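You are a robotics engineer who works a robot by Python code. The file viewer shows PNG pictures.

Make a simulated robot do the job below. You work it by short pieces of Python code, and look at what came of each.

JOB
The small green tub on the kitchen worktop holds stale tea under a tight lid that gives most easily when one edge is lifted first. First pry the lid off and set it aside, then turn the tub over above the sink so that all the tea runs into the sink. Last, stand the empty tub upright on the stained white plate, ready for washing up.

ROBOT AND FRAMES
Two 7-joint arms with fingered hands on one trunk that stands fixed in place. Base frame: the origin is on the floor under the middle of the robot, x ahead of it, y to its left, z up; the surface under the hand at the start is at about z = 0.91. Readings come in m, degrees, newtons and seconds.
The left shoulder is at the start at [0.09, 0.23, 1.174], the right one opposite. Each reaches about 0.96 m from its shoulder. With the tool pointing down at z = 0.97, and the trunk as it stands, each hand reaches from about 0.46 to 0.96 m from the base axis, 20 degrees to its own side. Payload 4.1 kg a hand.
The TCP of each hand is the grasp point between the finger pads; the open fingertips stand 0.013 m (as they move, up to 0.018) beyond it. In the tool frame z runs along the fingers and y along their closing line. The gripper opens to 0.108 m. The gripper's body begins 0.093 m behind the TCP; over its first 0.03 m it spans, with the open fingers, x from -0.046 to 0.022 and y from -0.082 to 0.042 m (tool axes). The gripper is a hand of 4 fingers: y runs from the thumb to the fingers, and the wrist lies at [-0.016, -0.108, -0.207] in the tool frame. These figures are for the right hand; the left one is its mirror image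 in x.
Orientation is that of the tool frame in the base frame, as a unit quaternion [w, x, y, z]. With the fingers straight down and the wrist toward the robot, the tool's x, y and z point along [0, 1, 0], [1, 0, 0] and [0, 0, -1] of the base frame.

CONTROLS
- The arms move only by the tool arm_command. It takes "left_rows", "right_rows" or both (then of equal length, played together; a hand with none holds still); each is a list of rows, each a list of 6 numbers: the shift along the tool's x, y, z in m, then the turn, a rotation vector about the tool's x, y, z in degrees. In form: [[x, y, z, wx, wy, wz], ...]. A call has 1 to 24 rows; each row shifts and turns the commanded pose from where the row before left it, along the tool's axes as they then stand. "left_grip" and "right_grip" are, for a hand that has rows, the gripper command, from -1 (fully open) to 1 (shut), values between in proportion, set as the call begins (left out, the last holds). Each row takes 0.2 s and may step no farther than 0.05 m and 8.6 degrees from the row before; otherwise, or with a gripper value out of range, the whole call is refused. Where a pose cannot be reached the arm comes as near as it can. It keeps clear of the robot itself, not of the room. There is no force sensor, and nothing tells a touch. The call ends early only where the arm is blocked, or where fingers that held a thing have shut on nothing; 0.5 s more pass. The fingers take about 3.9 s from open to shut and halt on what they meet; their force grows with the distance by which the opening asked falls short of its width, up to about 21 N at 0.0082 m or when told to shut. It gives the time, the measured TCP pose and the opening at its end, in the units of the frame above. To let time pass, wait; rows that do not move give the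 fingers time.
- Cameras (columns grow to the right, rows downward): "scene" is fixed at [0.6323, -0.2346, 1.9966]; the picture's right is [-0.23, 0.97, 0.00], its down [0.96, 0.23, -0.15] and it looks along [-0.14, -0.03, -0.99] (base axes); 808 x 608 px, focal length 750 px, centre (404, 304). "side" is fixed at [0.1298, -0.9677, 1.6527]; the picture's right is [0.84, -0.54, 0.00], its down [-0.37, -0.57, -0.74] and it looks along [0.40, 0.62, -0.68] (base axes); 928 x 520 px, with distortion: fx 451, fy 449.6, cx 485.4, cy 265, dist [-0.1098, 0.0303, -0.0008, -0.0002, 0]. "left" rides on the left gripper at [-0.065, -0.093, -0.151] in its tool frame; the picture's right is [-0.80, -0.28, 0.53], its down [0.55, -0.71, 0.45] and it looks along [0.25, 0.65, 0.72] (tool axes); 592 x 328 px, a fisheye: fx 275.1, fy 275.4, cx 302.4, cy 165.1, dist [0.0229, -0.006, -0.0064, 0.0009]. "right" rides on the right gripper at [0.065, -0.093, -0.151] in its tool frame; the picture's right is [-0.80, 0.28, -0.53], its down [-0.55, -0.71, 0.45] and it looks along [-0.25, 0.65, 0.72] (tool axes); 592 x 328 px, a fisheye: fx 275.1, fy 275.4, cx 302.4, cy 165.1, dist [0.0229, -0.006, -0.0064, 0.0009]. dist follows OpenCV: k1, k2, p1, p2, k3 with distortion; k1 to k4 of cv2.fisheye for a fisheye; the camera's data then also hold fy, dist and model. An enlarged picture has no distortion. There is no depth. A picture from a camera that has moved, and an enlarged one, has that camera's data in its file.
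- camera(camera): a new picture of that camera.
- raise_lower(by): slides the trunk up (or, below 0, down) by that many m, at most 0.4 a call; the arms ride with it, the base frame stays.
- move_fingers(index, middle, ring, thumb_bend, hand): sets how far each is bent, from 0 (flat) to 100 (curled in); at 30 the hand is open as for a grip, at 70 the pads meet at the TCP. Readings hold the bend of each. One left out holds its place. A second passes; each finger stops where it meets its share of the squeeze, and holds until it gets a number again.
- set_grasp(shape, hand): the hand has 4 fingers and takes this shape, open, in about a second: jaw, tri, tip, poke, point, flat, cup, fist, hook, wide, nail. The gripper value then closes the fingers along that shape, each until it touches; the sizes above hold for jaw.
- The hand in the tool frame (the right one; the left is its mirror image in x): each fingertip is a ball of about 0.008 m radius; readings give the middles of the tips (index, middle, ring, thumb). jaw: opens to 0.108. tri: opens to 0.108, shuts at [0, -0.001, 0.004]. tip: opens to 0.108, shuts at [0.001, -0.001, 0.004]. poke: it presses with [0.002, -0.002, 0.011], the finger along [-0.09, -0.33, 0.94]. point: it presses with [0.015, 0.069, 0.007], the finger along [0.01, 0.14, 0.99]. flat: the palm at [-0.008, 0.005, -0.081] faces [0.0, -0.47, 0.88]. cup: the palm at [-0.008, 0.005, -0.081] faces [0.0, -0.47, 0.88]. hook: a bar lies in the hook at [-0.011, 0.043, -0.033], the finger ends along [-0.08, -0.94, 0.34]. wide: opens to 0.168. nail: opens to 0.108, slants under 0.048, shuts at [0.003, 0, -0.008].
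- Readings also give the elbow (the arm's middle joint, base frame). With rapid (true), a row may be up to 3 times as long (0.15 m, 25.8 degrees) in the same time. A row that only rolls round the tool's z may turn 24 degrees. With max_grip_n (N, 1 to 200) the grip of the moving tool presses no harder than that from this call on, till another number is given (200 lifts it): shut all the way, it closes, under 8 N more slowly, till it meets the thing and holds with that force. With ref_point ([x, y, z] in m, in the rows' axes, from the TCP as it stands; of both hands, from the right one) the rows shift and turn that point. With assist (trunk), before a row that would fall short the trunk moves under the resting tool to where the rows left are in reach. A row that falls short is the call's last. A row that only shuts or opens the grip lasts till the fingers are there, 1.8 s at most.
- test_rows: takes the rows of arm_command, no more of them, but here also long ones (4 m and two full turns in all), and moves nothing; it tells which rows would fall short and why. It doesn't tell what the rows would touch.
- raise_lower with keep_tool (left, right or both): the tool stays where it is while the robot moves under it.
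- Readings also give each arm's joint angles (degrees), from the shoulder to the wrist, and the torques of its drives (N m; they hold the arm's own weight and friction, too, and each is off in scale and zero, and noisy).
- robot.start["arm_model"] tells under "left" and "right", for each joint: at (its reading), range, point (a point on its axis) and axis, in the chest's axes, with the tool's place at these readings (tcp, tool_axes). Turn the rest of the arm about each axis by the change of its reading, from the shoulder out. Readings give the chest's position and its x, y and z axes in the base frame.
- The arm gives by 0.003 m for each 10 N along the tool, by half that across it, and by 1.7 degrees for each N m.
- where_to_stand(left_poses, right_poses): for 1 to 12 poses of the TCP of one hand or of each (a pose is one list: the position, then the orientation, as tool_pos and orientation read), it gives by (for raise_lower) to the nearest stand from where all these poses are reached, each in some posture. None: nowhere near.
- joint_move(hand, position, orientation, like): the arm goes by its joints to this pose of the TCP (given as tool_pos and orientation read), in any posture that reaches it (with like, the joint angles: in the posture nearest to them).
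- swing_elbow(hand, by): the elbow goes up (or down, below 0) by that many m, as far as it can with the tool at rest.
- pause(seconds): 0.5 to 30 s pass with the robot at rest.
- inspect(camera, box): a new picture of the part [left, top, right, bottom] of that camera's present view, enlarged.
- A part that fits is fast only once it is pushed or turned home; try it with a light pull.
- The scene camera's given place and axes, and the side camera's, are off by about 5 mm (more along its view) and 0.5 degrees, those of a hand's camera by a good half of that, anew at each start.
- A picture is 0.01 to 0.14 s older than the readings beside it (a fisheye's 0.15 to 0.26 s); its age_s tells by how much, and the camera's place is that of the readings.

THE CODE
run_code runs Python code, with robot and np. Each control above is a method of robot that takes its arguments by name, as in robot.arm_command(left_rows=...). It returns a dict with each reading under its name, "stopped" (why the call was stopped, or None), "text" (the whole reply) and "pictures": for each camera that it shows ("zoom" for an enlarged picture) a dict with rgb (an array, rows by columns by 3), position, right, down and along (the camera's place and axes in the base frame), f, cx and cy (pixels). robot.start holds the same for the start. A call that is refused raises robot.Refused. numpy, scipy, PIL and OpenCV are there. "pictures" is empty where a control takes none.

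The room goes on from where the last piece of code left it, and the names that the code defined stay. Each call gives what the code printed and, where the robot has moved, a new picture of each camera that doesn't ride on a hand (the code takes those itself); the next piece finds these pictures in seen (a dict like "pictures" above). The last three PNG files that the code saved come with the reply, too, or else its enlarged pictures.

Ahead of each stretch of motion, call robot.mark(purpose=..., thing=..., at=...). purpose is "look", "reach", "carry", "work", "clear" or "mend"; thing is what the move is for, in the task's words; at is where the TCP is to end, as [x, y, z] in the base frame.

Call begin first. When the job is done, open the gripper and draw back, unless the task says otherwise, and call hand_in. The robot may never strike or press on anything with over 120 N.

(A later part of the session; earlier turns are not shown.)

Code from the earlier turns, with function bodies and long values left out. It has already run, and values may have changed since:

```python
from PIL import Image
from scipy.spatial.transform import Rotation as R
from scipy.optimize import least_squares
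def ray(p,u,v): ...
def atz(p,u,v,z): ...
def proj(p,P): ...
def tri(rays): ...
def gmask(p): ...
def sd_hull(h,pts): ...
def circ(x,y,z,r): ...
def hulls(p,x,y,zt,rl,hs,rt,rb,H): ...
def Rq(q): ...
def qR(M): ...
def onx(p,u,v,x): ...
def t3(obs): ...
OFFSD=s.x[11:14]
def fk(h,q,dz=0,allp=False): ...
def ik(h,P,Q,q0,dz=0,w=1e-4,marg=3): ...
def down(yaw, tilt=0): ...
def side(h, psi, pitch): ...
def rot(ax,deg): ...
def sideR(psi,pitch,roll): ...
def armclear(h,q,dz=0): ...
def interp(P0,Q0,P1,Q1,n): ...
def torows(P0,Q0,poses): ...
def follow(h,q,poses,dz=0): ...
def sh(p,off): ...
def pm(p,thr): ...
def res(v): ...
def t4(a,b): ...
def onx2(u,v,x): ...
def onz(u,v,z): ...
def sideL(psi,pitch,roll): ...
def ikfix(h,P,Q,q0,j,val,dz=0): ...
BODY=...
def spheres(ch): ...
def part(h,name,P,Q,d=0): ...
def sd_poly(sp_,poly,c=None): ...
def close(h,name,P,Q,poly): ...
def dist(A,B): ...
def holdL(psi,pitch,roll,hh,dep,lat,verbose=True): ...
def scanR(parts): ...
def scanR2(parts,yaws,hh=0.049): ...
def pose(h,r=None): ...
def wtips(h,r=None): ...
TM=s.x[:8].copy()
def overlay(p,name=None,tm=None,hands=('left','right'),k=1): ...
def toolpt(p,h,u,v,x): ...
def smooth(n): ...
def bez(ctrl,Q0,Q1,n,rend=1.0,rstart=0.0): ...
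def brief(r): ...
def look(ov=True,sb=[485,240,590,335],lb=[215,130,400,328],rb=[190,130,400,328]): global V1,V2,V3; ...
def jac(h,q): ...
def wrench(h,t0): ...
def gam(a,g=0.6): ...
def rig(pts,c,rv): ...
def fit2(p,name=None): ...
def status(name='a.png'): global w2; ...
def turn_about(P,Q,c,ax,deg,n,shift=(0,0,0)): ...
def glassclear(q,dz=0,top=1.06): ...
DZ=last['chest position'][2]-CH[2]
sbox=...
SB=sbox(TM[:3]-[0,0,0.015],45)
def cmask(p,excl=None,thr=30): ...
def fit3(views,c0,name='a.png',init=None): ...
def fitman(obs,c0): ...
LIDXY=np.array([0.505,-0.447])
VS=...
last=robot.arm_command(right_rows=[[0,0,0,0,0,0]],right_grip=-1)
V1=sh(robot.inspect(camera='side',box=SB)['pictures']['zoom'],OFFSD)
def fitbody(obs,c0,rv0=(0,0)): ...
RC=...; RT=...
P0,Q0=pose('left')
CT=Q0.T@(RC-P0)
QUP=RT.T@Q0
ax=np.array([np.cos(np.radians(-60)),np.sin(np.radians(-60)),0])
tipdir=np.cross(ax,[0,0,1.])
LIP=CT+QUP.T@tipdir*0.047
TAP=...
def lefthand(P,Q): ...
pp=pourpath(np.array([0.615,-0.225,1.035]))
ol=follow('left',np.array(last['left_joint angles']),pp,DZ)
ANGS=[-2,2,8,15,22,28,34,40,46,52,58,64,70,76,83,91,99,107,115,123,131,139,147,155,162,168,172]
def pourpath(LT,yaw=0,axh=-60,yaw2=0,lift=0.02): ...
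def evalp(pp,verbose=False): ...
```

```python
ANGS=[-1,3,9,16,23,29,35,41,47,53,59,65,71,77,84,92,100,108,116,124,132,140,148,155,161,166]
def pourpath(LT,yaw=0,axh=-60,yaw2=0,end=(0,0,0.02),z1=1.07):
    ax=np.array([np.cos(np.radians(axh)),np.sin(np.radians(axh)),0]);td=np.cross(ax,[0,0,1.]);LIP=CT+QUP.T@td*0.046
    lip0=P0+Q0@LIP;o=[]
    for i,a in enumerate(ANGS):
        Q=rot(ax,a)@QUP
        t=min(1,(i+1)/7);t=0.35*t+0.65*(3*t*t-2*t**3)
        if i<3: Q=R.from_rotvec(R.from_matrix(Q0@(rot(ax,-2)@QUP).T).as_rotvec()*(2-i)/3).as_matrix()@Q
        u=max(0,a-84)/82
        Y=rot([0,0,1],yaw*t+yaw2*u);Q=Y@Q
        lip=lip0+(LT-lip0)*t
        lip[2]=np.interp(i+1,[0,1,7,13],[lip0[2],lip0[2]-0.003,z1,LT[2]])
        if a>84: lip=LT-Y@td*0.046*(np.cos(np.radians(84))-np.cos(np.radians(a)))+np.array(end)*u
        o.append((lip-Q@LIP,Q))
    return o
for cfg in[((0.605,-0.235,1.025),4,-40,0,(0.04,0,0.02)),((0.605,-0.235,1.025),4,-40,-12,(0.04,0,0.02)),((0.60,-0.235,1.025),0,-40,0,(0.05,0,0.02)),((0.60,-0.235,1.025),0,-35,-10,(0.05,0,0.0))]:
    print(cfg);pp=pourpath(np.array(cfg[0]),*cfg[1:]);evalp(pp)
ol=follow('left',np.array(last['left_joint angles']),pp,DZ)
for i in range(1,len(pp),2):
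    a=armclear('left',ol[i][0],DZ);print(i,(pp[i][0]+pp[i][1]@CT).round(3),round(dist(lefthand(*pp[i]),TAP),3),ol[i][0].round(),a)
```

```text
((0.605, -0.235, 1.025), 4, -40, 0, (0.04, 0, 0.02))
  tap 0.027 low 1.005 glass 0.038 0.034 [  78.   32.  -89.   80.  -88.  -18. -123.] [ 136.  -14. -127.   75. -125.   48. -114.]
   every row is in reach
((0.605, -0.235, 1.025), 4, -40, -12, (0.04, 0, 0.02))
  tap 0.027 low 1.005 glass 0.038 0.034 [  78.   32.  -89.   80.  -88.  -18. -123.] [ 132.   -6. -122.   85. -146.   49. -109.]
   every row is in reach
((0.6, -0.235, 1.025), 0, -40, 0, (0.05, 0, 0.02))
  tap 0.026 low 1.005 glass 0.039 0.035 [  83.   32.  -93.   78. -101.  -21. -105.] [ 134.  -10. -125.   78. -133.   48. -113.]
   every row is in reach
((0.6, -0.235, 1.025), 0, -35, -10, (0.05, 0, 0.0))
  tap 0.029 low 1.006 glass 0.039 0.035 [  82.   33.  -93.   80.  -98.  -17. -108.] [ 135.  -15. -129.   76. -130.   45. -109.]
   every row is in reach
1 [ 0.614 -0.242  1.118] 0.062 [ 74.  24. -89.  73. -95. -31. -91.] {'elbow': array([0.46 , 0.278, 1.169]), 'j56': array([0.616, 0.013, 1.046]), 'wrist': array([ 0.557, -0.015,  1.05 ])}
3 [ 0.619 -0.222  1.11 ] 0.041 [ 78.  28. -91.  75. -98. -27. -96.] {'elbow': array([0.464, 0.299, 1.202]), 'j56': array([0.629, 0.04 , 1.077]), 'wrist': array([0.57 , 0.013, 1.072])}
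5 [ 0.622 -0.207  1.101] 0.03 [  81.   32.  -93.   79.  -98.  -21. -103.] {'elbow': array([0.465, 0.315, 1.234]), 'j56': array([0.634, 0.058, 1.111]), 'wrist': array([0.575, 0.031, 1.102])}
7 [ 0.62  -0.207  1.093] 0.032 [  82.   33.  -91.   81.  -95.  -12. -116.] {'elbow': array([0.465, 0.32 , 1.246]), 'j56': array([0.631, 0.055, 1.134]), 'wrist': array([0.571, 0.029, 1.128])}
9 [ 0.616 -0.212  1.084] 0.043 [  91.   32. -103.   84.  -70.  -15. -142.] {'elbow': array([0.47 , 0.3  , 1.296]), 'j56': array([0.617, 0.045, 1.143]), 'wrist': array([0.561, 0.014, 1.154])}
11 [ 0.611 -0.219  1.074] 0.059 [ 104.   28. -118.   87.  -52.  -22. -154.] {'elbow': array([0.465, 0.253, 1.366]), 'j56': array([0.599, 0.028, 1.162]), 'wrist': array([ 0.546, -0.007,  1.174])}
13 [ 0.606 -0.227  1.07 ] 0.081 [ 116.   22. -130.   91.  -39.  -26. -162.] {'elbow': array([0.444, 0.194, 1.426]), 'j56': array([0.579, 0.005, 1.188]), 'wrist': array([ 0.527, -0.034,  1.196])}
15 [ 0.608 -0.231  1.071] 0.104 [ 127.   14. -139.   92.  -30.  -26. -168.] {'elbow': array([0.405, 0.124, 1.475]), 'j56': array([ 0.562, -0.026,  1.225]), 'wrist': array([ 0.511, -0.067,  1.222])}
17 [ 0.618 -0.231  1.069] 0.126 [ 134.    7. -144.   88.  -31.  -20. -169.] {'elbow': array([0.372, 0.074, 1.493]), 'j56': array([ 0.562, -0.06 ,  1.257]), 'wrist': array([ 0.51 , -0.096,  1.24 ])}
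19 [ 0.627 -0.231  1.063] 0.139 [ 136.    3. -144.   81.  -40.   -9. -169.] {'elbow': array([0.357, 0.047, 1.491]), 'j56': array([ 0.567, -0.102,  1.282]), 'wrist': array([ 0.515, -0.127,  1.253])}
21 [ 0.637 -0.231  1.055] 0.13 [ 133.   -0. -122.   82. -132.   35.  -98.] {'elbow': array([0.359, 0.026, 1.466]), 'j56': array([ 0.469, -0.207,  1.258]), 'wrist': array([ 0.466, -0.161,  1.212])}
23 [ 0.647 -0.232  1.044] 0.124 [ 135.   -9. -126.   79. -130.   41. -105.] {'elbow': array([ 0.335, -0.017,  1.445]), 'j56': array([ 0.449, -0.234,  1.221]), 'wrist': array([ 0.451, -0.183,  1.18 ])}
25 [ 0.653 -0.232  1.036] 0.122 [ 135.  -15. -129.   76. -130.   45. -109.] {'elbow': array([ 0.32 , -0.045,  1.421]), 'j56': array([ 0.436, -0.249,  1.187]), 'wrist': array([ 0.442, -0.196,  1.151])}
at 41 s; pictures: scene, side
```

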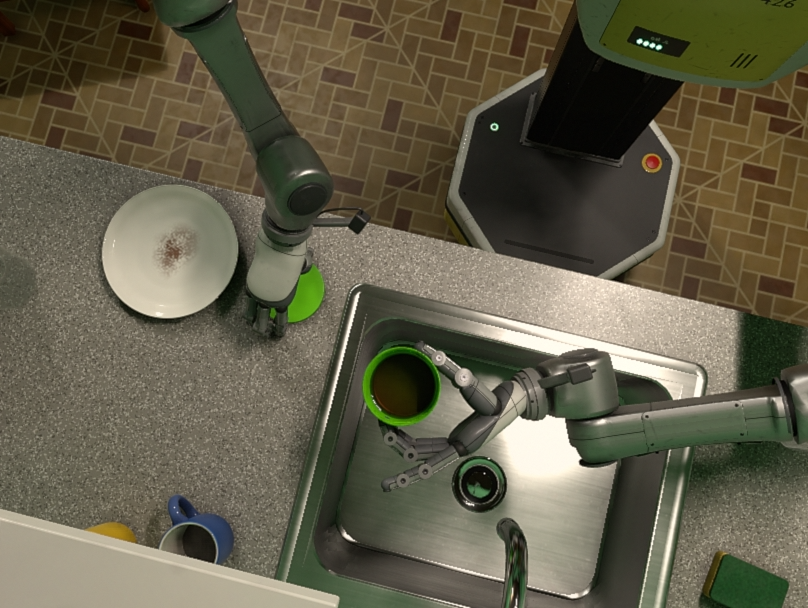

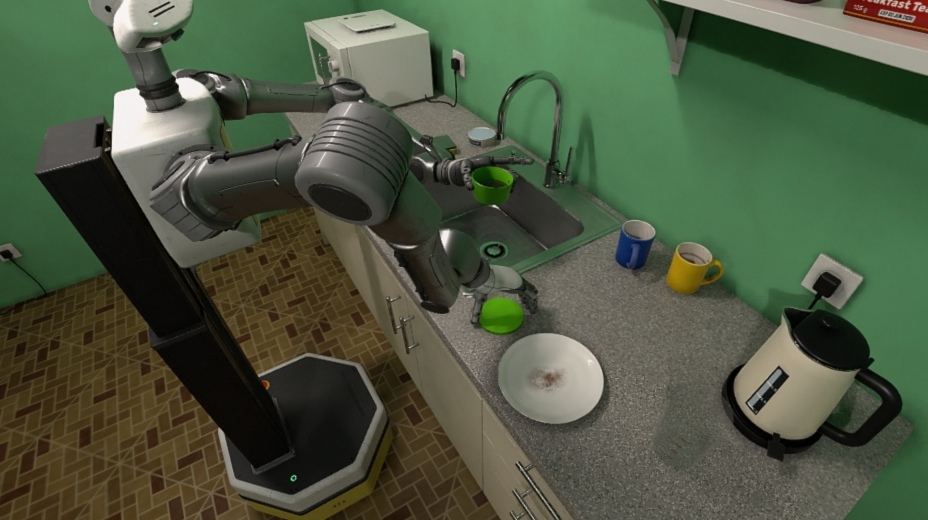

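```python
for cfg in[((0.605,-0.23,0.985),2,-40,0,(0.045,0,0.035),1.035),((0.602,-0.232,0.98),2,-38,0,(0.045,0,0.04),1.025)]:
    print(cfg);pp=pourpath(np.array(cfg[0]),*cfg[1:]);evalp(pp)
lr=torows(P0,Q0,pp);print(np.round([np.linalg.norm(x[3:]) for x in lr],1),np.round([np.linalg.norm(x[:3]) for x in lr],3))
P1,Q1=pose('right')
rp=bez([P1,P1+[-0.004,0,0.07],np.array([0.52,-0.45,1.06])],Q1,down(0),10,1,0.3)
rr_=torows(P1,Q1,rp)+[[0.]*6]*6
print(robot.test_rows(left_rows=lr[:16],right_rows=rr_)['text'])
```

```text
((0.605, -0.23, 0.985), 2, -40, 0, (0.045, 0, 0.035), 1.035)
  tap 0.032 low 0.993 glass 0.038 0.035 [  78.   31.  -93.   76. -100.  -22. -110.] [ 132.  -13. -127.   76. -131.   50. -111.]
   every row is in reach
((0.602, -0.232, 0.98), 2, -38, 0, (0.045, 0, 0.04), 1.025)
  tap 0.039 low 0.99 glass 0.038 0.033 [  77.   31.  -93.   77.  -98.  -21. -112.] [ 133.  -16. -128.   72. -124.   50. -115.]
   every row is in reach
[1.6 4.  5.9 7.  7.  6.  6.  6.  6.  6.  6.  6.  6.  6.  7.  8.  8.  8.
 8.  8.  8.  8.  8.  7.  6.  5. ] [0.006 0.016 0.016 0.015 0.014 0.013 0.011 0.004 0.004 0.005 0.005 0.006
 0.007 0.006 0.007 0.007 0.006 0.005 0.004 0.004 0.004 0.004 0.004 0.004
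 0.004 0.003]
every row is in reach
left fingertips at the last pose, as now bent (base frame): [[0.668, -0.28, 1.11], [0.653, -0.236, 1.054], [0.665, -0.216, 1.052], [0.583, -0.183, 1.012]]
right fingertips at the last pose, as now bent (base frame): [[0.581, -0.44, 1.056], [0.582, -0.458, 1.056], [0.582, -0.476, 1.059], [0.459, -0.456, 1.058]]
at 41 s; pictures: scene, side
```

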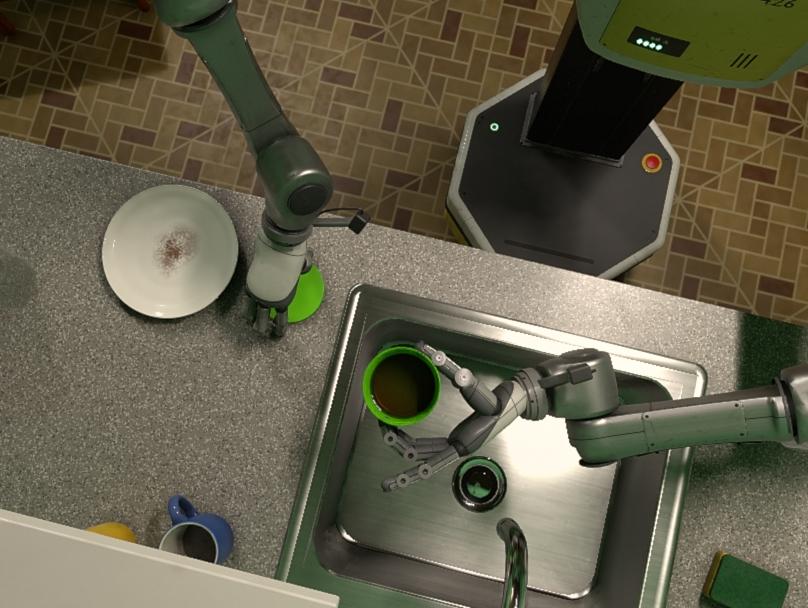

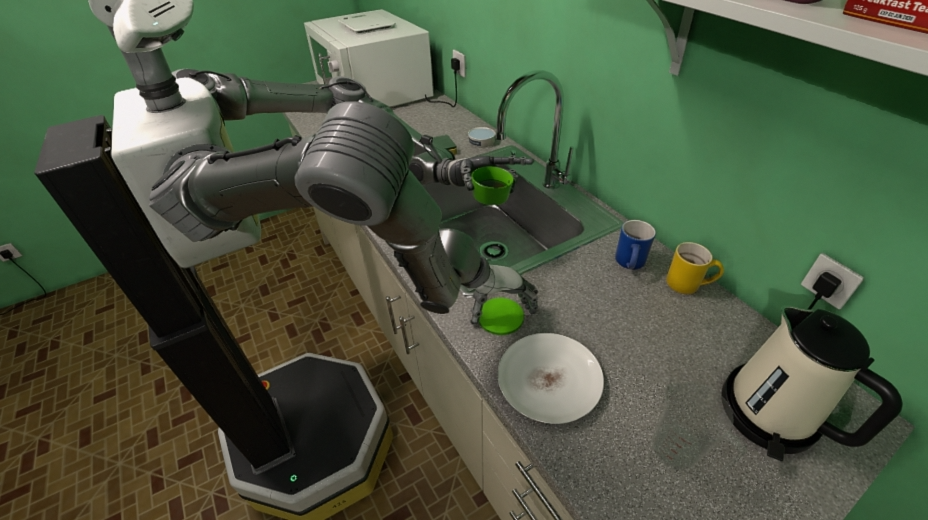

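```python
rp=bez([P1,P1+[-0.004,0,0.07],np.array([0.52,-0.45,1.06])],Q1,down(0),6,1,0.3)
robot.mark(purpose='clear',thing='lid',at=[0.52,-0.45,1.06])
last=robot.arm_command(right_rows=torows(P1,Q1,rp));print(last['stopped'])
robot.mark(purpose='work',thing='green tub',at=[float(v) for v in pp[-1][0]])
last=robot.arm_command(left_rows=lr[:15]);brief(last);print(pp[14][0])
P,Q=pose('left');c=P+Q@CT
Image.fromarray(gam(robot.inspect(camera='side',box=sbox(c-[0,0,0.03],60))['pictures']['zoom']['rgb'],.8)).save('a.png')
Image.fromarray(gam(robot.camera(camera='right')['pictures']['right']['rgb'],.8)).resize((1184,656)).save('b.png')
Image.fromarray(gam(robot.inspect(camera='left',box=[200,100,440,328])['pictures']['zoom']['rgb'],.8)).resize((888,888)).save('c.png')
```

```text
None
t 46.1 stopped None
left [0.6133, -0.221, 1.0356] [0.282, 0.876, 0.39, -0.025] gap 0.1474 fingers [3.0, 47.0, 51.0, 33.0] 
   tips [[-0.0128, 0.1007, -0.0227], [0.0147, 0.0382, 0.0028], [0.0371, 0.0332, 0.0005], [0.0067, -0.0595, 0.0015]] 
   q [116.8, 15.4, -136.9, 92.4, -33.2, -36.1, -168.8] tq [24.33, 9.72, 5.96, -3.94, 0.57, -0.85, -0.23] elb [0.4408, 0.1514, 1.42]
right [0.5205, -0.4485, 1.0597] [0.0, 0.708, 0.706, 0.0] gap 0.1036 jaw [30.0, 30.0, 30.0, 33.0] 
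   tips [[0.0085, 0.0622, 0.0048], [-0.0093, 0.062, 0.0043], [-0.0267, 0.0613, 0.0018], [-0.0072, -0.0611, 0.0018]] 
   q [-25.2, 137.5, -15.1, 122.8, 7.9, -8.1, 123.2] tq [8.48, 12.25, 4.35, -2.09, 0.17, -0.57, -0.01] elb [0.1661, -0.5146, 1.5025]
chest [0.0045, -0.0033, 1.2535]
[ 0.61275699 -0.21978173  1.03646132]
at 47 s; pictures: scene, side, a.png, b.png, c.png
```

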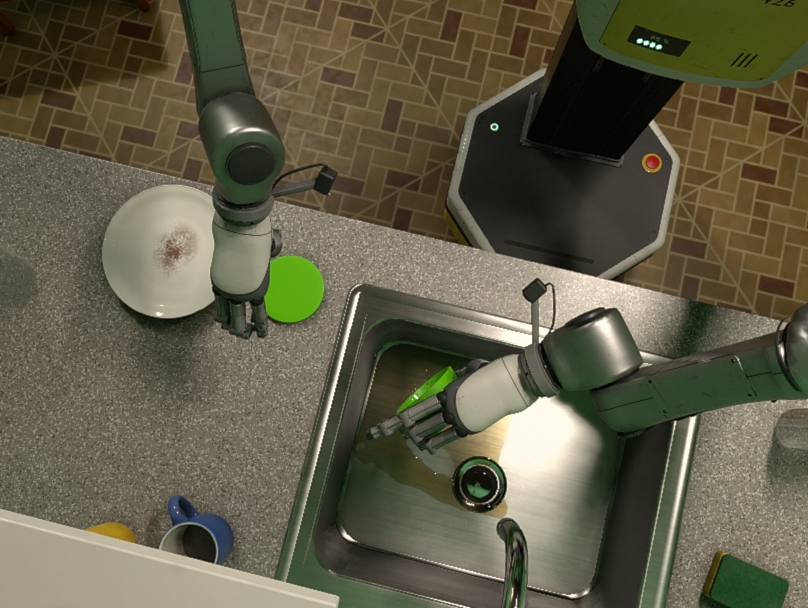

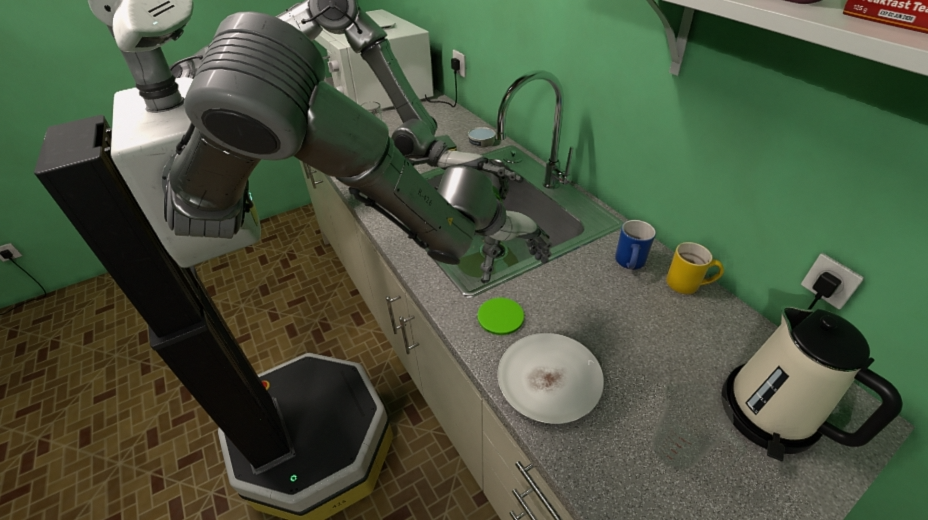

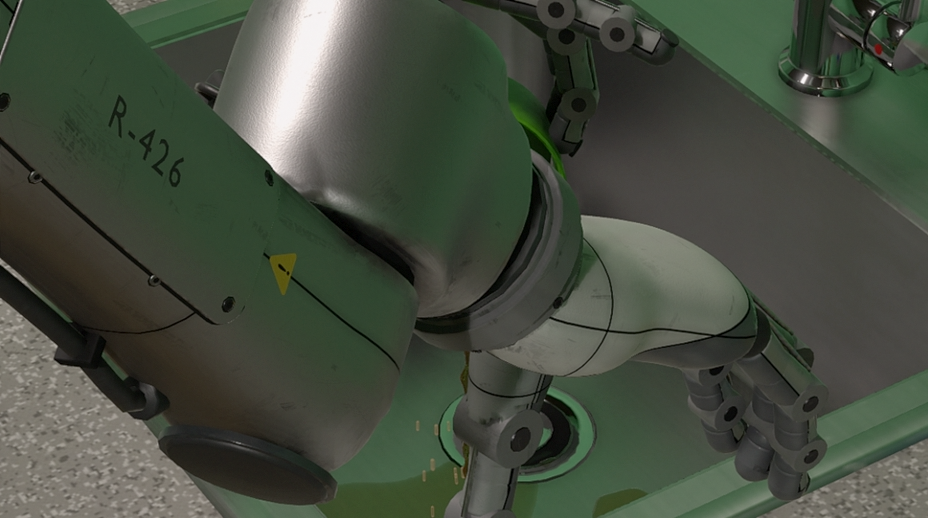

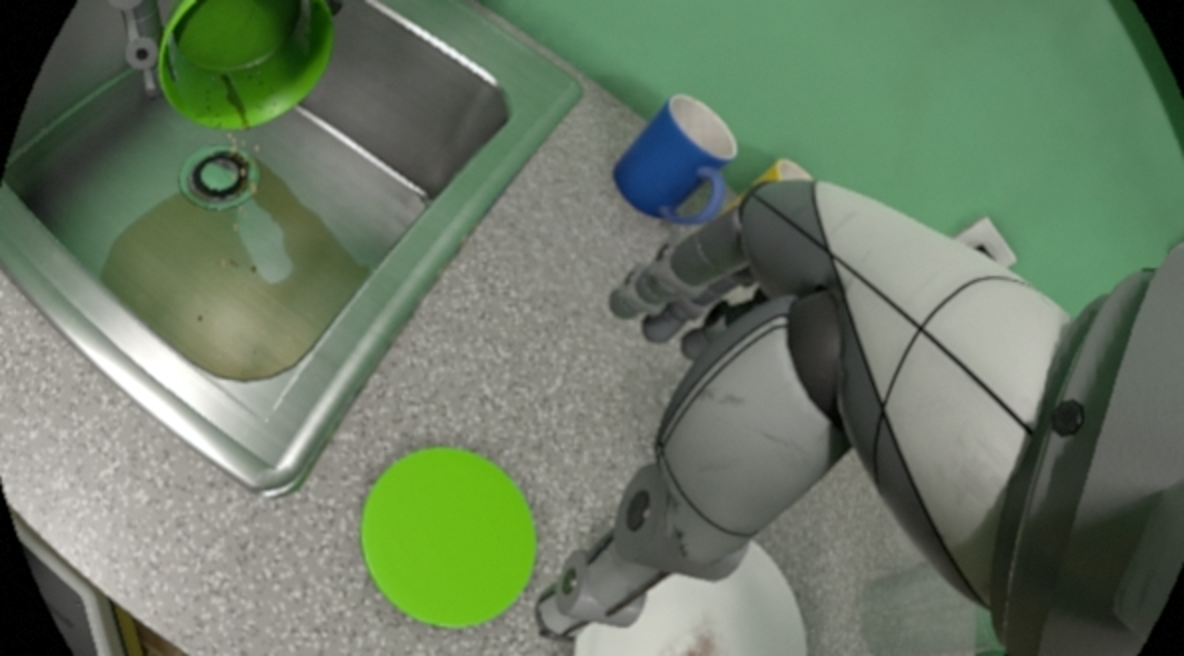

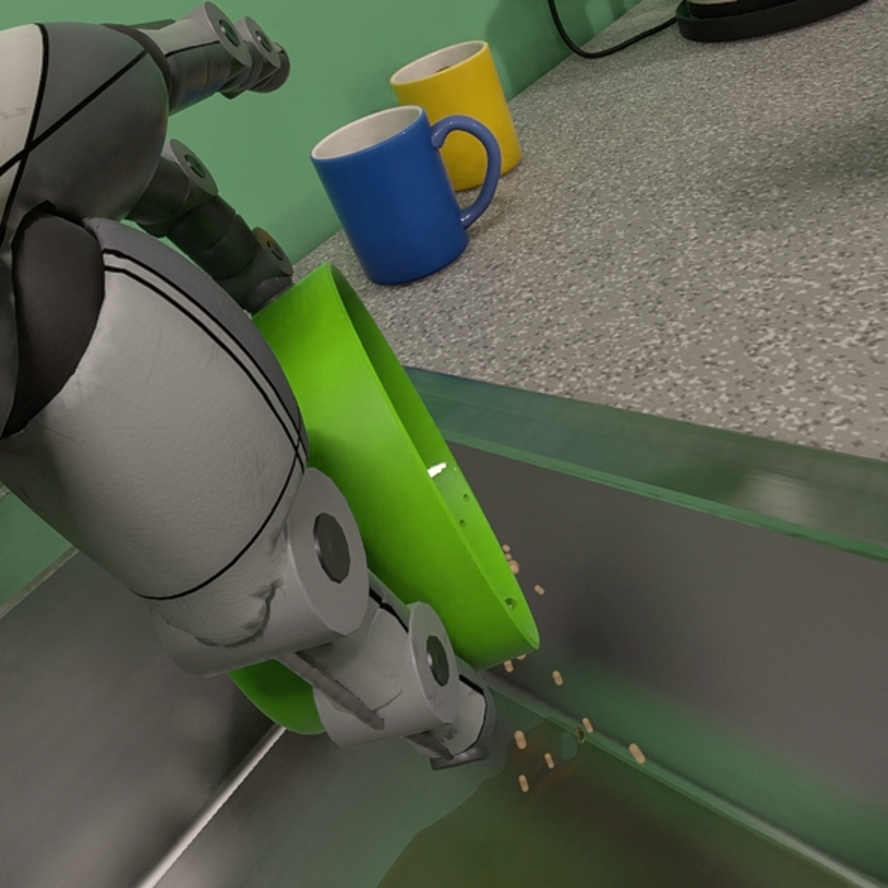

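```python
Pn,Qn=pose('left')
fw=pp[15:]
print(robot.test_rows(left_rows=lr[15:])['text'][:300])
back=[pp[i] for i in(23,21,19,17,15,13,11,9,7,5,3,0)]
print(robot.test_rows(left_rows=torows(Pn,Qn,fw+back))['text'][:300])
ol=follow('left',np.array(last['left_joint angles']),fw,DZ)
for o,p in zip(ol,fw):
    A=lefthand(*p);print(o[0].round(),armclear('left',o[0],DZ),part('left','cam',*p)[0].round(3))
print(armclear('right',last['right_joint angles'],DZ),part('right','cam',*pose('right'))[0])
```

```text
left hand would fall short: row 2, 3, 4, 5, 6, 7, 8, 9, 10, 11 (row 2: the arm would meet the robot's body; short by 0.002 m and 3.0 degrees; another posture of the arm reaches the last pose; with assist the robot looks for a place from which the rows are in reach)
left fingertips at the last pose, 
left hand would fall short: row 2, 3, 4, 5, 6, 7, 8, 9, 10, 11, 12, 13, 14, 15, 16 (row 2: the arm would meet the robot's body; short by 0.003 m and 4.0 degrees; another posture of the arm reaches the last pose; with assist the robot looks for a place from which the rows are in reach)
left fingertip
[ 124.   10. -142.   92.  -29.  -35. -169.] {'elbow': array([0.417, 0.111, 1.445]), 'j56': array([ 0.557, -0.018,  1.174]), 'wrist': array([ 0.507, -0.059,  1.171])} [ 0.472 -0.148  1.14   0.015]
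[ 127.    8. -144.   90.  -30.  -30. -169.] {'elbow': array([0.402, 0.092, 1.459]), 'j56': array([ 0.562, -0.032,  1.197]), 'wrist': array([ 0.51 , -0.071,  1.188])} [ 0.468 -0.16   1.14   0.015]
[ 129.    7. -144.   87.  -33.  -23. -169.] {'elbow': array([0.392, 0.082, 1.467]), 'j56': array([ 0.57 , -0.049,  1.219]), 'wrist': array([ 0.517, -0.084,  1.205])} [ 0.464 -0.172  1.137  0.015]
[ 131.    5. -144.   84.  -37.  -17. -169.] {'elbow': array([0.382, 0.068, 1.473]), 'j56': array([ 0.574, -0.07 ,  1.24 ]), 'wrist': array([ 0.52 , -0.101,  1.219])} [ 0.46  -0.183  1.131  0.015]
[ 133.    3. -144.   80.  -41.  -10. -169.] {'elbow': array([0.37 , 0.051, 1.475]), 'j56': array([ 0.574, -0.095,  1.258]), 'wrist': array([ 0.52 , -0.121,  1.231])} [ 0.457 -0.193  1.123  0.015]
[ 128.    2. -119.   85. -138.   40.  -89.] {'elbow': array([0.381, 0.047, 1.453]), 'j56': array([ 0.467, -0.193,  1.241]), 'wrist': array([ 0.465, -0.147,  1.195])} [ 0.455 -0.202  1.112  0.015]
[ 131.   -2. -121.   82. -133.   42.  -95.] {'elbow': array([0.365, 0.02 , 1.45 ]), 'j56': array([ 0.458, -0.212,  1.233]), 'wrist': array([ 0.456, -0.165,  1.188])} [ 0.454 -0.21   1.099  0.015]
[ 132.   -6. -123.   79. -130.   44. -101.] {'elbow': array([ 0.35 , -0.003,  1.442]), 'j56': array([ 0.451, -0.23 ,  1.221]), 'wrist': array([ 0.449, -0.181,  1.178])} [ 0.453 -0.216  1.084  0.015]
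[ 133.  -10. -125.   77. -127.   46. -106.] {'elbow': array([ 0.339, -0.022,  1.431]), 'j56': array([ 0.445, -0.244,  1.209]), 'wrist': array([ 0.443, -0.195,  1.166])} [ 0.454 -0.22   1.07   0.015]
[ 133.  -13. -126.   74. -125.   48. -111.] {'elbow': array([ 0.331, -0.036,  1.42 ]), 'j56': array([ 0.44 , -0.255,  1.197]), 'wrist': array([ 0.438, -0.206,  1.154])} [ 0.456 -0.223  1.058  0.015]
[ 133.  -16. -128.   72. -124.   50. -115.] {'elbow': array([ 0.324, -0.047,  1.409]), 'j56': array([ 0.437, -0.264,  1.185]), 'wrist': array([ 0.435, -0.214,  1.143])} [ 0.457 -0.224  1.047  0.015]
{'elbow': array([ 0.167, -0.512,  1.503]), 'j56': array([ 0.364, -0.497,  1.236]), 'wrist': array([ 0.407, -0.461,  1.269])} [ 0.42768425 -0.38323718  1.2107      0.015     ]
at 49 s; pictures: scene, side
```

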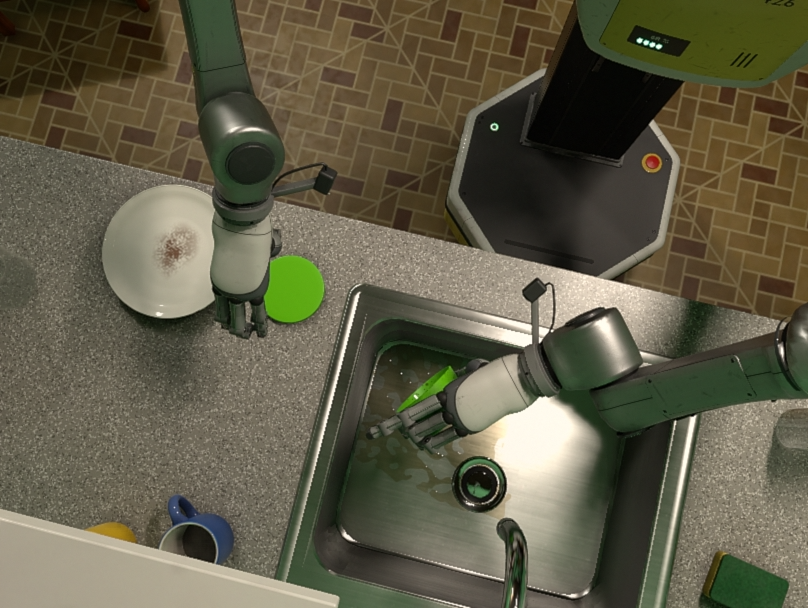

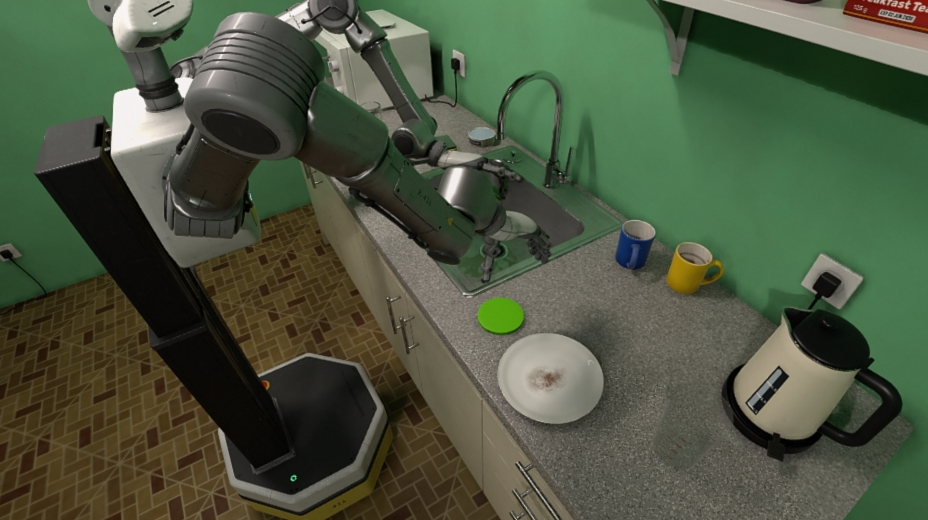

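```python
AT=QUP.T@np.array([0,0,1.])
def tubof(q):
    P,Q=fk('left',q,DZ);return P+Q@CT,np.degrees(np.arccos((Q@AT)[2])),P,Q
qa=np.array(last['left_joint angles']);print(tubof(qa)[:2])
def solve_tilt(c,tilt,q0,qref):
    lo=np.array([-60,2,-135,10,-152,-100,-165.]);hi=np.array([122,140,140,140,160,100,165.])
    def f(q):
        p,t,_,_=tubof(q);return np.r_[(p-c)*300,(t-tilt)*0.5,(q-qref)*0.01*np.array([2,2,2,2,.6,1,1])]
    return least_squares(f,np.clip(q0,lo+.1,hi-.1),bounds=(lo,hi)).x
for tilt in(150,160,168):
    qe=solve_tilt(np.array([0.63,-0.21,1.03]),tilt,np.array([112,15,-125,90,-130,10,-160.]),qa);print(tilt,qe.round(),tubof(qe)[:2])
for t in np.linspace(0,1,9):
    q=qa+(qe-qa)*t;p,tl,P,Q=tubof(q);A=lefthand(P,Q);print(p.round(3),round(tl),round(dist(A,TAP),3),round((A[:,2]-A[:,3]).min(),3),armclear('left',q,DZ))
```

```text
(array([ 0.60179748, -0.22578868,  1.02741305]), np.float64(83.99533887291092))
150 [ 122.   13. -124.   79. -132.  -14. -165.] (array([ 0.63000586, -0.20999943,  1.03000872]), np.float64(149.93691566041448))
160 [ 112.   20. -108.   91. -152.   11. -165.] (array([ 0.63002444, -0.21001738,  1.03002698]), np.float64(159.80782723376785))
168 [ 122.    4. -114.   93. -152.   48. -136.] (array([ 0.63002311, -0.21000661,  1.03000837]), np.float64(167.90752405518765))
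[ 0.602 -0.226  1.027] 84 0.095 0.997 {'elbow': array([0.441, 0.154, 1.418]), 'j56': array([ 0.559, -0.   ,  1.15 ]), 'wrist': array([ 0.509, -0.042,  1.156])}
[ 0.532 -0.23   0.995] 89 0.155 0.973 {'elbow': array([0.437, 0.142, 1.42 ]), 'j56': array([ 0.547, -0.026,  1.156]), 'wrist': array([ 0.488, -0.053,  1.154])}
[ 0.484 -0.213  0.963] 96 0.196 0.951 {'elbow': array([0.434, 0.131, 1.421]), 'j56': array([ 0.534, -0.051,  1.162]), 'wrist': array([ 0.47 , -0.061,  1.152])}
[ 0.465 -0.184  0.936] 105 0.217 0.935 {'elbow': array([0.43 , 0.119, 1.422]), 'j56': array([ 0.519, -0.075,  1.168]), 'wrist': array([ 0.457, -0.069,  1.149])}
[ 0.474 -0.157  0.92 ] 115 0.225 0.919 {'elbow': array([0.426, 0.108, 1.423]), 'j56': array([ 0.503, -0.098,  1.174]), 'wrist': array([ 0.448, -0.076,  1.148])}
[ 0.506 -0.141  0.919] 126 0.221 0.916 {'elbow': array([0.421, 0.097, 1.424]), 'j56': array([ 0.486, -0.12 ,  1.181]), 'wrist': array([ 0.443, -0.085,  1.147])}
[ 0.551 -0.145  0.937] 139 0.203 0.92 {'elbow': array([0.416, 0.086, 1.424]), 'j56': array([ 0.468, -0.14 ,  1.187]), 'wrist': array([ 0.44 , -0.097,  1.148])}
[ 0.596 -0.169  0.974] 153 0.149 0.949 {'elbow': array([0.411, 0.075, 1.425]), 'j56': array([ 0.45 , -0.16 ,  1.194]), 'wrist': array([ 0.439, -0.113,  1.15 ])}
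[ 0.63 -0.21  1.03] 168 0.113 1.003 {'elbow': array([0.405, 0.064, 1.425]), 'j56': array([ 0.43 , -0.178,  1.2  ]), 'wrist': array([ 0.437, -0.132,  1.155])}
at 49 s; pictures: none, as the robot has not moved
```

```python
qe=solve_tilt(np.array([0.63,-0.21,1.03]),160,np.array([112,15,-125,90,-130,10,-160.]),qa)
_,_,Pe_,Qe_=tubof(qe);c0=Pn+Qn@CT
def turnpath(Qend,cend,n,yawlead=0):
    rv=R.from_matrix(Qend@Qn.T).as_rotvec();o=[]
    ts=np.r_[0.6,np.ones(n-2),0.6].cumsum();ts/=ts[-1]
    for t in ts:
        Q=rot([0,0,1],yawlead*np.sin(np.pi*t))@R.from_rotvec(rv*t).as_matrix()@Qn
        o.append((c0+(cend-c0)*t-Q@CT,Q))
    return o
print(np.degrees(R.from_matrix(Qe_@Qn.T).as_rotvec()))
for dy in(0,12):
 for cend in([0.62,-0.21,1.05],[0.61,-0.22,1.03]):
  for yl in(0,-10):
    tp=turnpath(rot([0,0,1],dy)@Qe_,np.array(cend),13,yl)
    ol=follow('left',qa,tp,DZ);qs=np.array([qa]+[o[0] for o in ol])
    print(dy,cend,yl,'maxstep',np.abs(np.diff(qs,axis=0)).max().round(),qs[-1].round(),'tap',round(min(dist(lefthand(*p),TAP) for p in tp),3),round(max(np.linalg.norm(x[3:]) for x in torows(Pn,Qn,tp)),1),robot.test_rows(left_rows=torows(Pn,Qn,tp))['text'].split('left fingertips')[0][:150])
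```

```text
[ 50.60184279 -71.49809389 -56.19198524]
0 [0.62, -0.21, 1.05] 0 maxstep 51.0 [ 114.   21. -107.   93. -147.   11. -169.] tap 0.097 8.5 left hand would fall short: row 5, 6, 7, 8, 9, 10, 11, 12, 13 (row 5: the arm would meet the robot's body; short by 0.002 m and 6.0 degrees; another p
0 [0.62, -0.21, 1.05] -10 maxstep 42.0 [ 114.   21. -107.   93. -147.   11. -169.] tap 0.097 10.1 left hand would fall short: row 8, 9, 10, 11, 12, 13 (row 8: the arm would meet the robot's body; short by 0.003 m and 10.0 degrees; another posture o
0 [0.61, -0.22, 1.03] 0 maxstep 53.0 [ 111.   20. -106.   93. -149.   14. -169.] tap 0.099 8.5 left hand would fall short: row 5, 6, 7, 8, 9, 10, 11, 12, 13 (row 5: the arm would meet the robot's body; short by 0.001 m and 9.0 degrees; another p
0 [0.61, -0.22, 1.03] -10 maxstep 45.0 [ 111.   20. -106.   93. -149.   14. -169.] tap 0.098 10.1 left hand would fall short: row 7, 8, 9, 10, 11, 12, 13 (row 7: the arm would meet the robot's body; short by 0.001 m and 5.0 degrees; another posture
12 [0.62, -0.21, 1.05] 0 maxstep 57.0 [ 115.   18. -105.   94. -144.   26. -163.] tap 0.098 8.0 left hand would fall short: row 5, 6, 7, 8, 9, 10, 11, 12, 13 (row 5: the arm would meet the robot's body; short by 0.003 m and 8.0 degrees; another p
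12 [0.62, -0.21, 1.05] -10 maxstep 52.0 [ 113.   19. -103.   93. -142.   27. -168.] tap 0.097 9.5 left hand would fall short: row 7, 8, 9, 10, 11, 12, 13 (row 7: the arm would meet the robot's body; short by 0.002 m and 6.0 degrees; another posture
12 [0.61, -0.22, 1.03] 0 maxstep 62.0 [ 113.   16. -105.   94. -148.   28. -160.] tap 0.099 8.0 left hand would fall short: row 4, 5, 6, 7, 8, 9, 10, 11, 12, 13 (row 4: the arm would meet the robot's body; short by 0.001 m and 4.0 degrees; anothe
12 [0.61, -0.22, 1.03] -10 maxstep 58.0 [ 112.   16. -104.   94. -147.   29. -162.] tap 0.098 9.5 left hand would fall short: row 7, 8, 9, 10, 11, 12, 13 (row 7: the arm would meet the robot's body; short by 0.002 m and 9.0 degrees; another posture
at 51 s; pictures: scene, side
```

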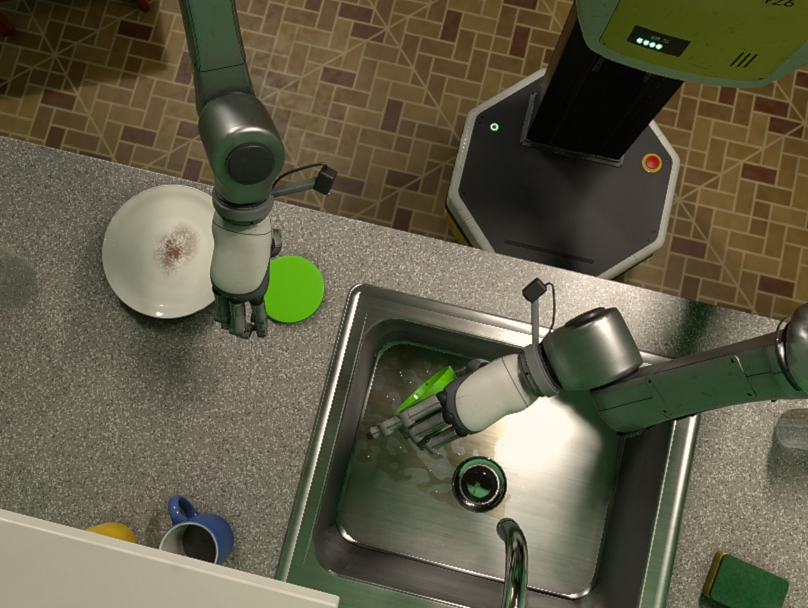

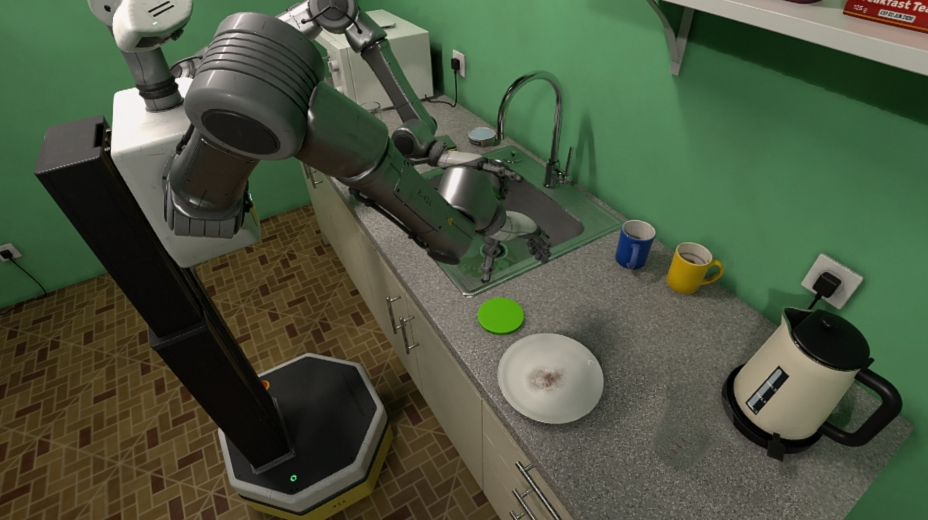

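```python
def rollpath(end,cend,n,j6mid=0):
    q=qa.copy();ca=tubof(qa)[0];o=[];qs=[]
    P00,Q00=fk('left',qa,DZ)
    ts=np.r_[0.6,np.ones(n-2),0.6].cumsum();ts/=ts[-1]
    for t in ts:
        q[[2,4,5,6]]=qa[[2,4,5,6]]+(np.array(end)-qa[[2,4,5,6]])*t;q[5]+=j6mid*np.sin(np.pi*t)
        c=ca+(np.array(cend)-ca)*t
        def f(x):
            q[[0,1,3]]=x;return (tubof(q)[0]-c)*100
        q[[0,1,3]]=least_squares(f,q[[0,1,3]].copy()).x
        P,Q=fk('left',q,DZ);o.append((P+Pn-P00,Qn@Q00.T@Q));qs.append(q.copy())
    return o,qs
cands=[]
for end,j6m in[((-118,-140,-15,-160),0),((-112,-150,-5,-162),-8),((-110,-150,10,-162),-12),((-105,-155,20,-160),-15),((-120,-145,-25,-155),0)]:
    tp,qs=rollpath(end,[0.605,-0.22,1.05],17,j6m);cands.append(tp)
    rows=torows(Pn,Qn,tp)
    print(end,qs[-1].round(),'tilt',[round(tubof(q)[1]) for q in qs[::4]],'tap',round(min(dist(np.vstack([lefthand(*p),[[*armclear('left',q,DZ)['j56'],0.06]]]),TAP) for p,q in zip(tp,qs)),3),round(max(np.linalg.norm(x[3:]) for x in rows),1),robot.test_rows(left_rows=rows)['text'].split('left fingertips')[0][:150])
```

```text
(-118, -140, -15, -160) [ 120.   17. -118.   83. -140.  -15. -160.] tilt [85, 98, 117, 137, 150] tap 0.073 6.7 every row is in reach

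(-112, -150, -5, -162) [ 117.   20. -112.   89. -150.   -5. -162.] tilt [85, 96, 117, 141, 156] tap 0.068 7.7 every row is in reach

(-110, -150, 10, -162) [ 118.   19. -110.   93. -150.   10. -162.] tilt [85, 96, 118, 144, 158] tap 0.071 8.2 every row is in reach

(-105, -155, 20, -160) [ 114.   20. -105.   97. -155.   20. -160.] tilt [84, 95, 118, 145, 162] tap 0.071 8.4 every row is in reach

(-120, -145, -25, -155) [ 121.   16. -120.   79. -145.  -25. -155.] tilt [85, 97, 115, 135, 147] tap 0.066 6.9 every row is in reach
at 51 s; pictures: scene, side
```

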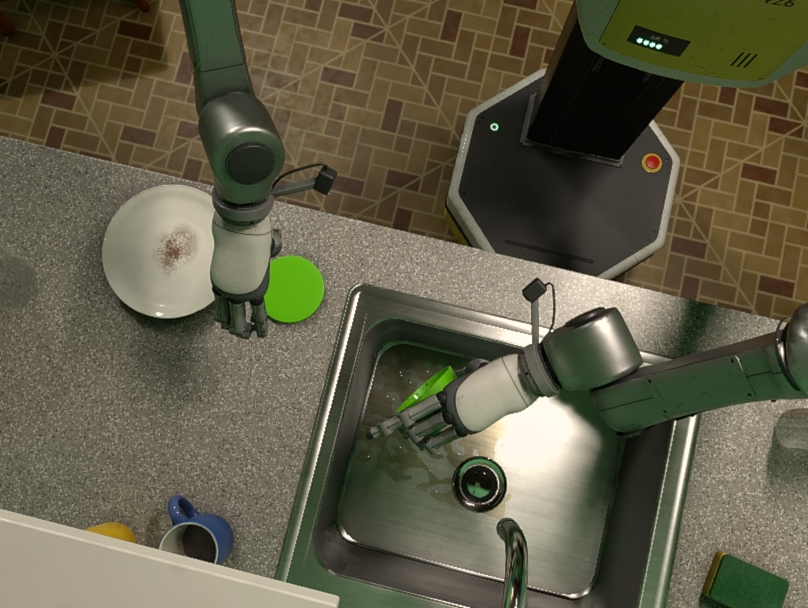

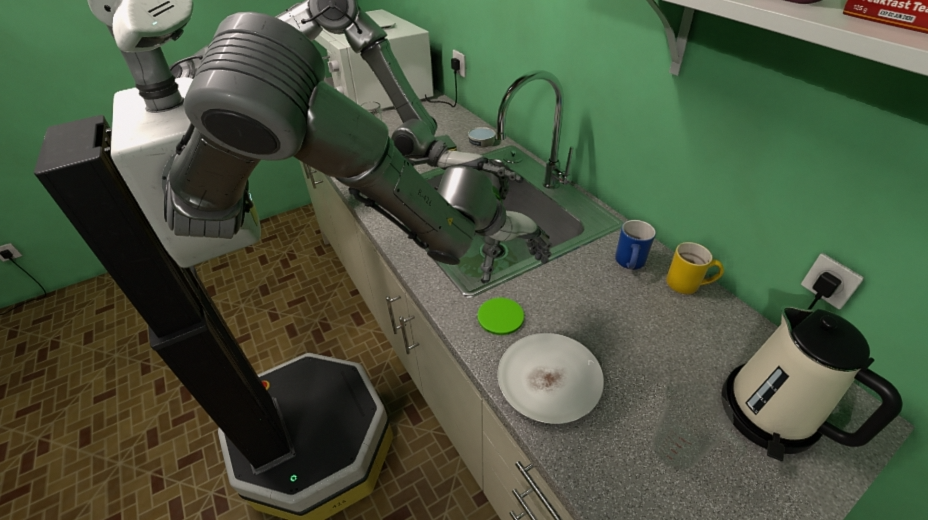

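```python
tp=cands[1]
robot.mark(purpose='work',thing='green tub',at=[float(v) for v in tp[-1][0]])
last=robot.arm_command(left_rows=torows(Pn,Qn,tp)+[[0.]*6]*4);brief(last)
P,Q=pose('left');print(P+Q@CT,np.degrees(np.arccos((Q@AT)[2])))
Image.fromarray(gam(robot.camera(camera='right')['pictures']['right']['rgb'],.8)).resize((1184,656)).save('b.png')
Image.fromarray(gam(robot.inspect(camera='left',box=[200,100,440,328])['pictures']['zoom']['rgb'],.8)).resize((888,888)).save('c.png')
```

```text
t 55.5 stopped None
left [0.6009, -0.2268, 1.061] [0.091, 0.829, -0.341, 0.435] gap 0.1474 fingers [3.0, 47.0, 51.0, 33.0] 
   tips [[-0.0128, 0.1007, -0.0227], [0.0147, 0.0382, 0.0028], [0.0371, 0.0332, 0.0005], [0.0067, -0.0595, 0.0015]] 
   q [118.8, 18.9, -115.1, 86.5, -139.1, -8.6, -171.1] tq [23.08, 10.0, 7.77, -4.97, 0.26, -0.01, -0.12] elb [0.4323, 0.1637, 1.4448]
right [0.5204, -0.4506, 1.0607] [0.0, 0.708, 0.706, 0.001] gap 0.1036 jaw [30.0, 30.0, 30.0, 33.0] 
   tips [[0.0085, 0.0622, 0.0048], [-0.0093, 0.062, 0.0043], [-0.0267, 0.0613, 0.0018], [-0.0072, -0.0611, 0.0018]] 
   q [-25.1, 137.3, -15.2, 122.8, 7.9, -8.0, 123.1] tq [8.86, 12.58, 3.9, -2.15, 0.29, -0.46, 0.07] elb [0.1661, -0.5146, 1.5025]
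chest [0.0046, -0.0034, 1.2536]
[ 0.60946367 -0.22357914  1.04822027] 155.22398049511156
at 56 s; pictures: scene, side, b.png, c.png
```

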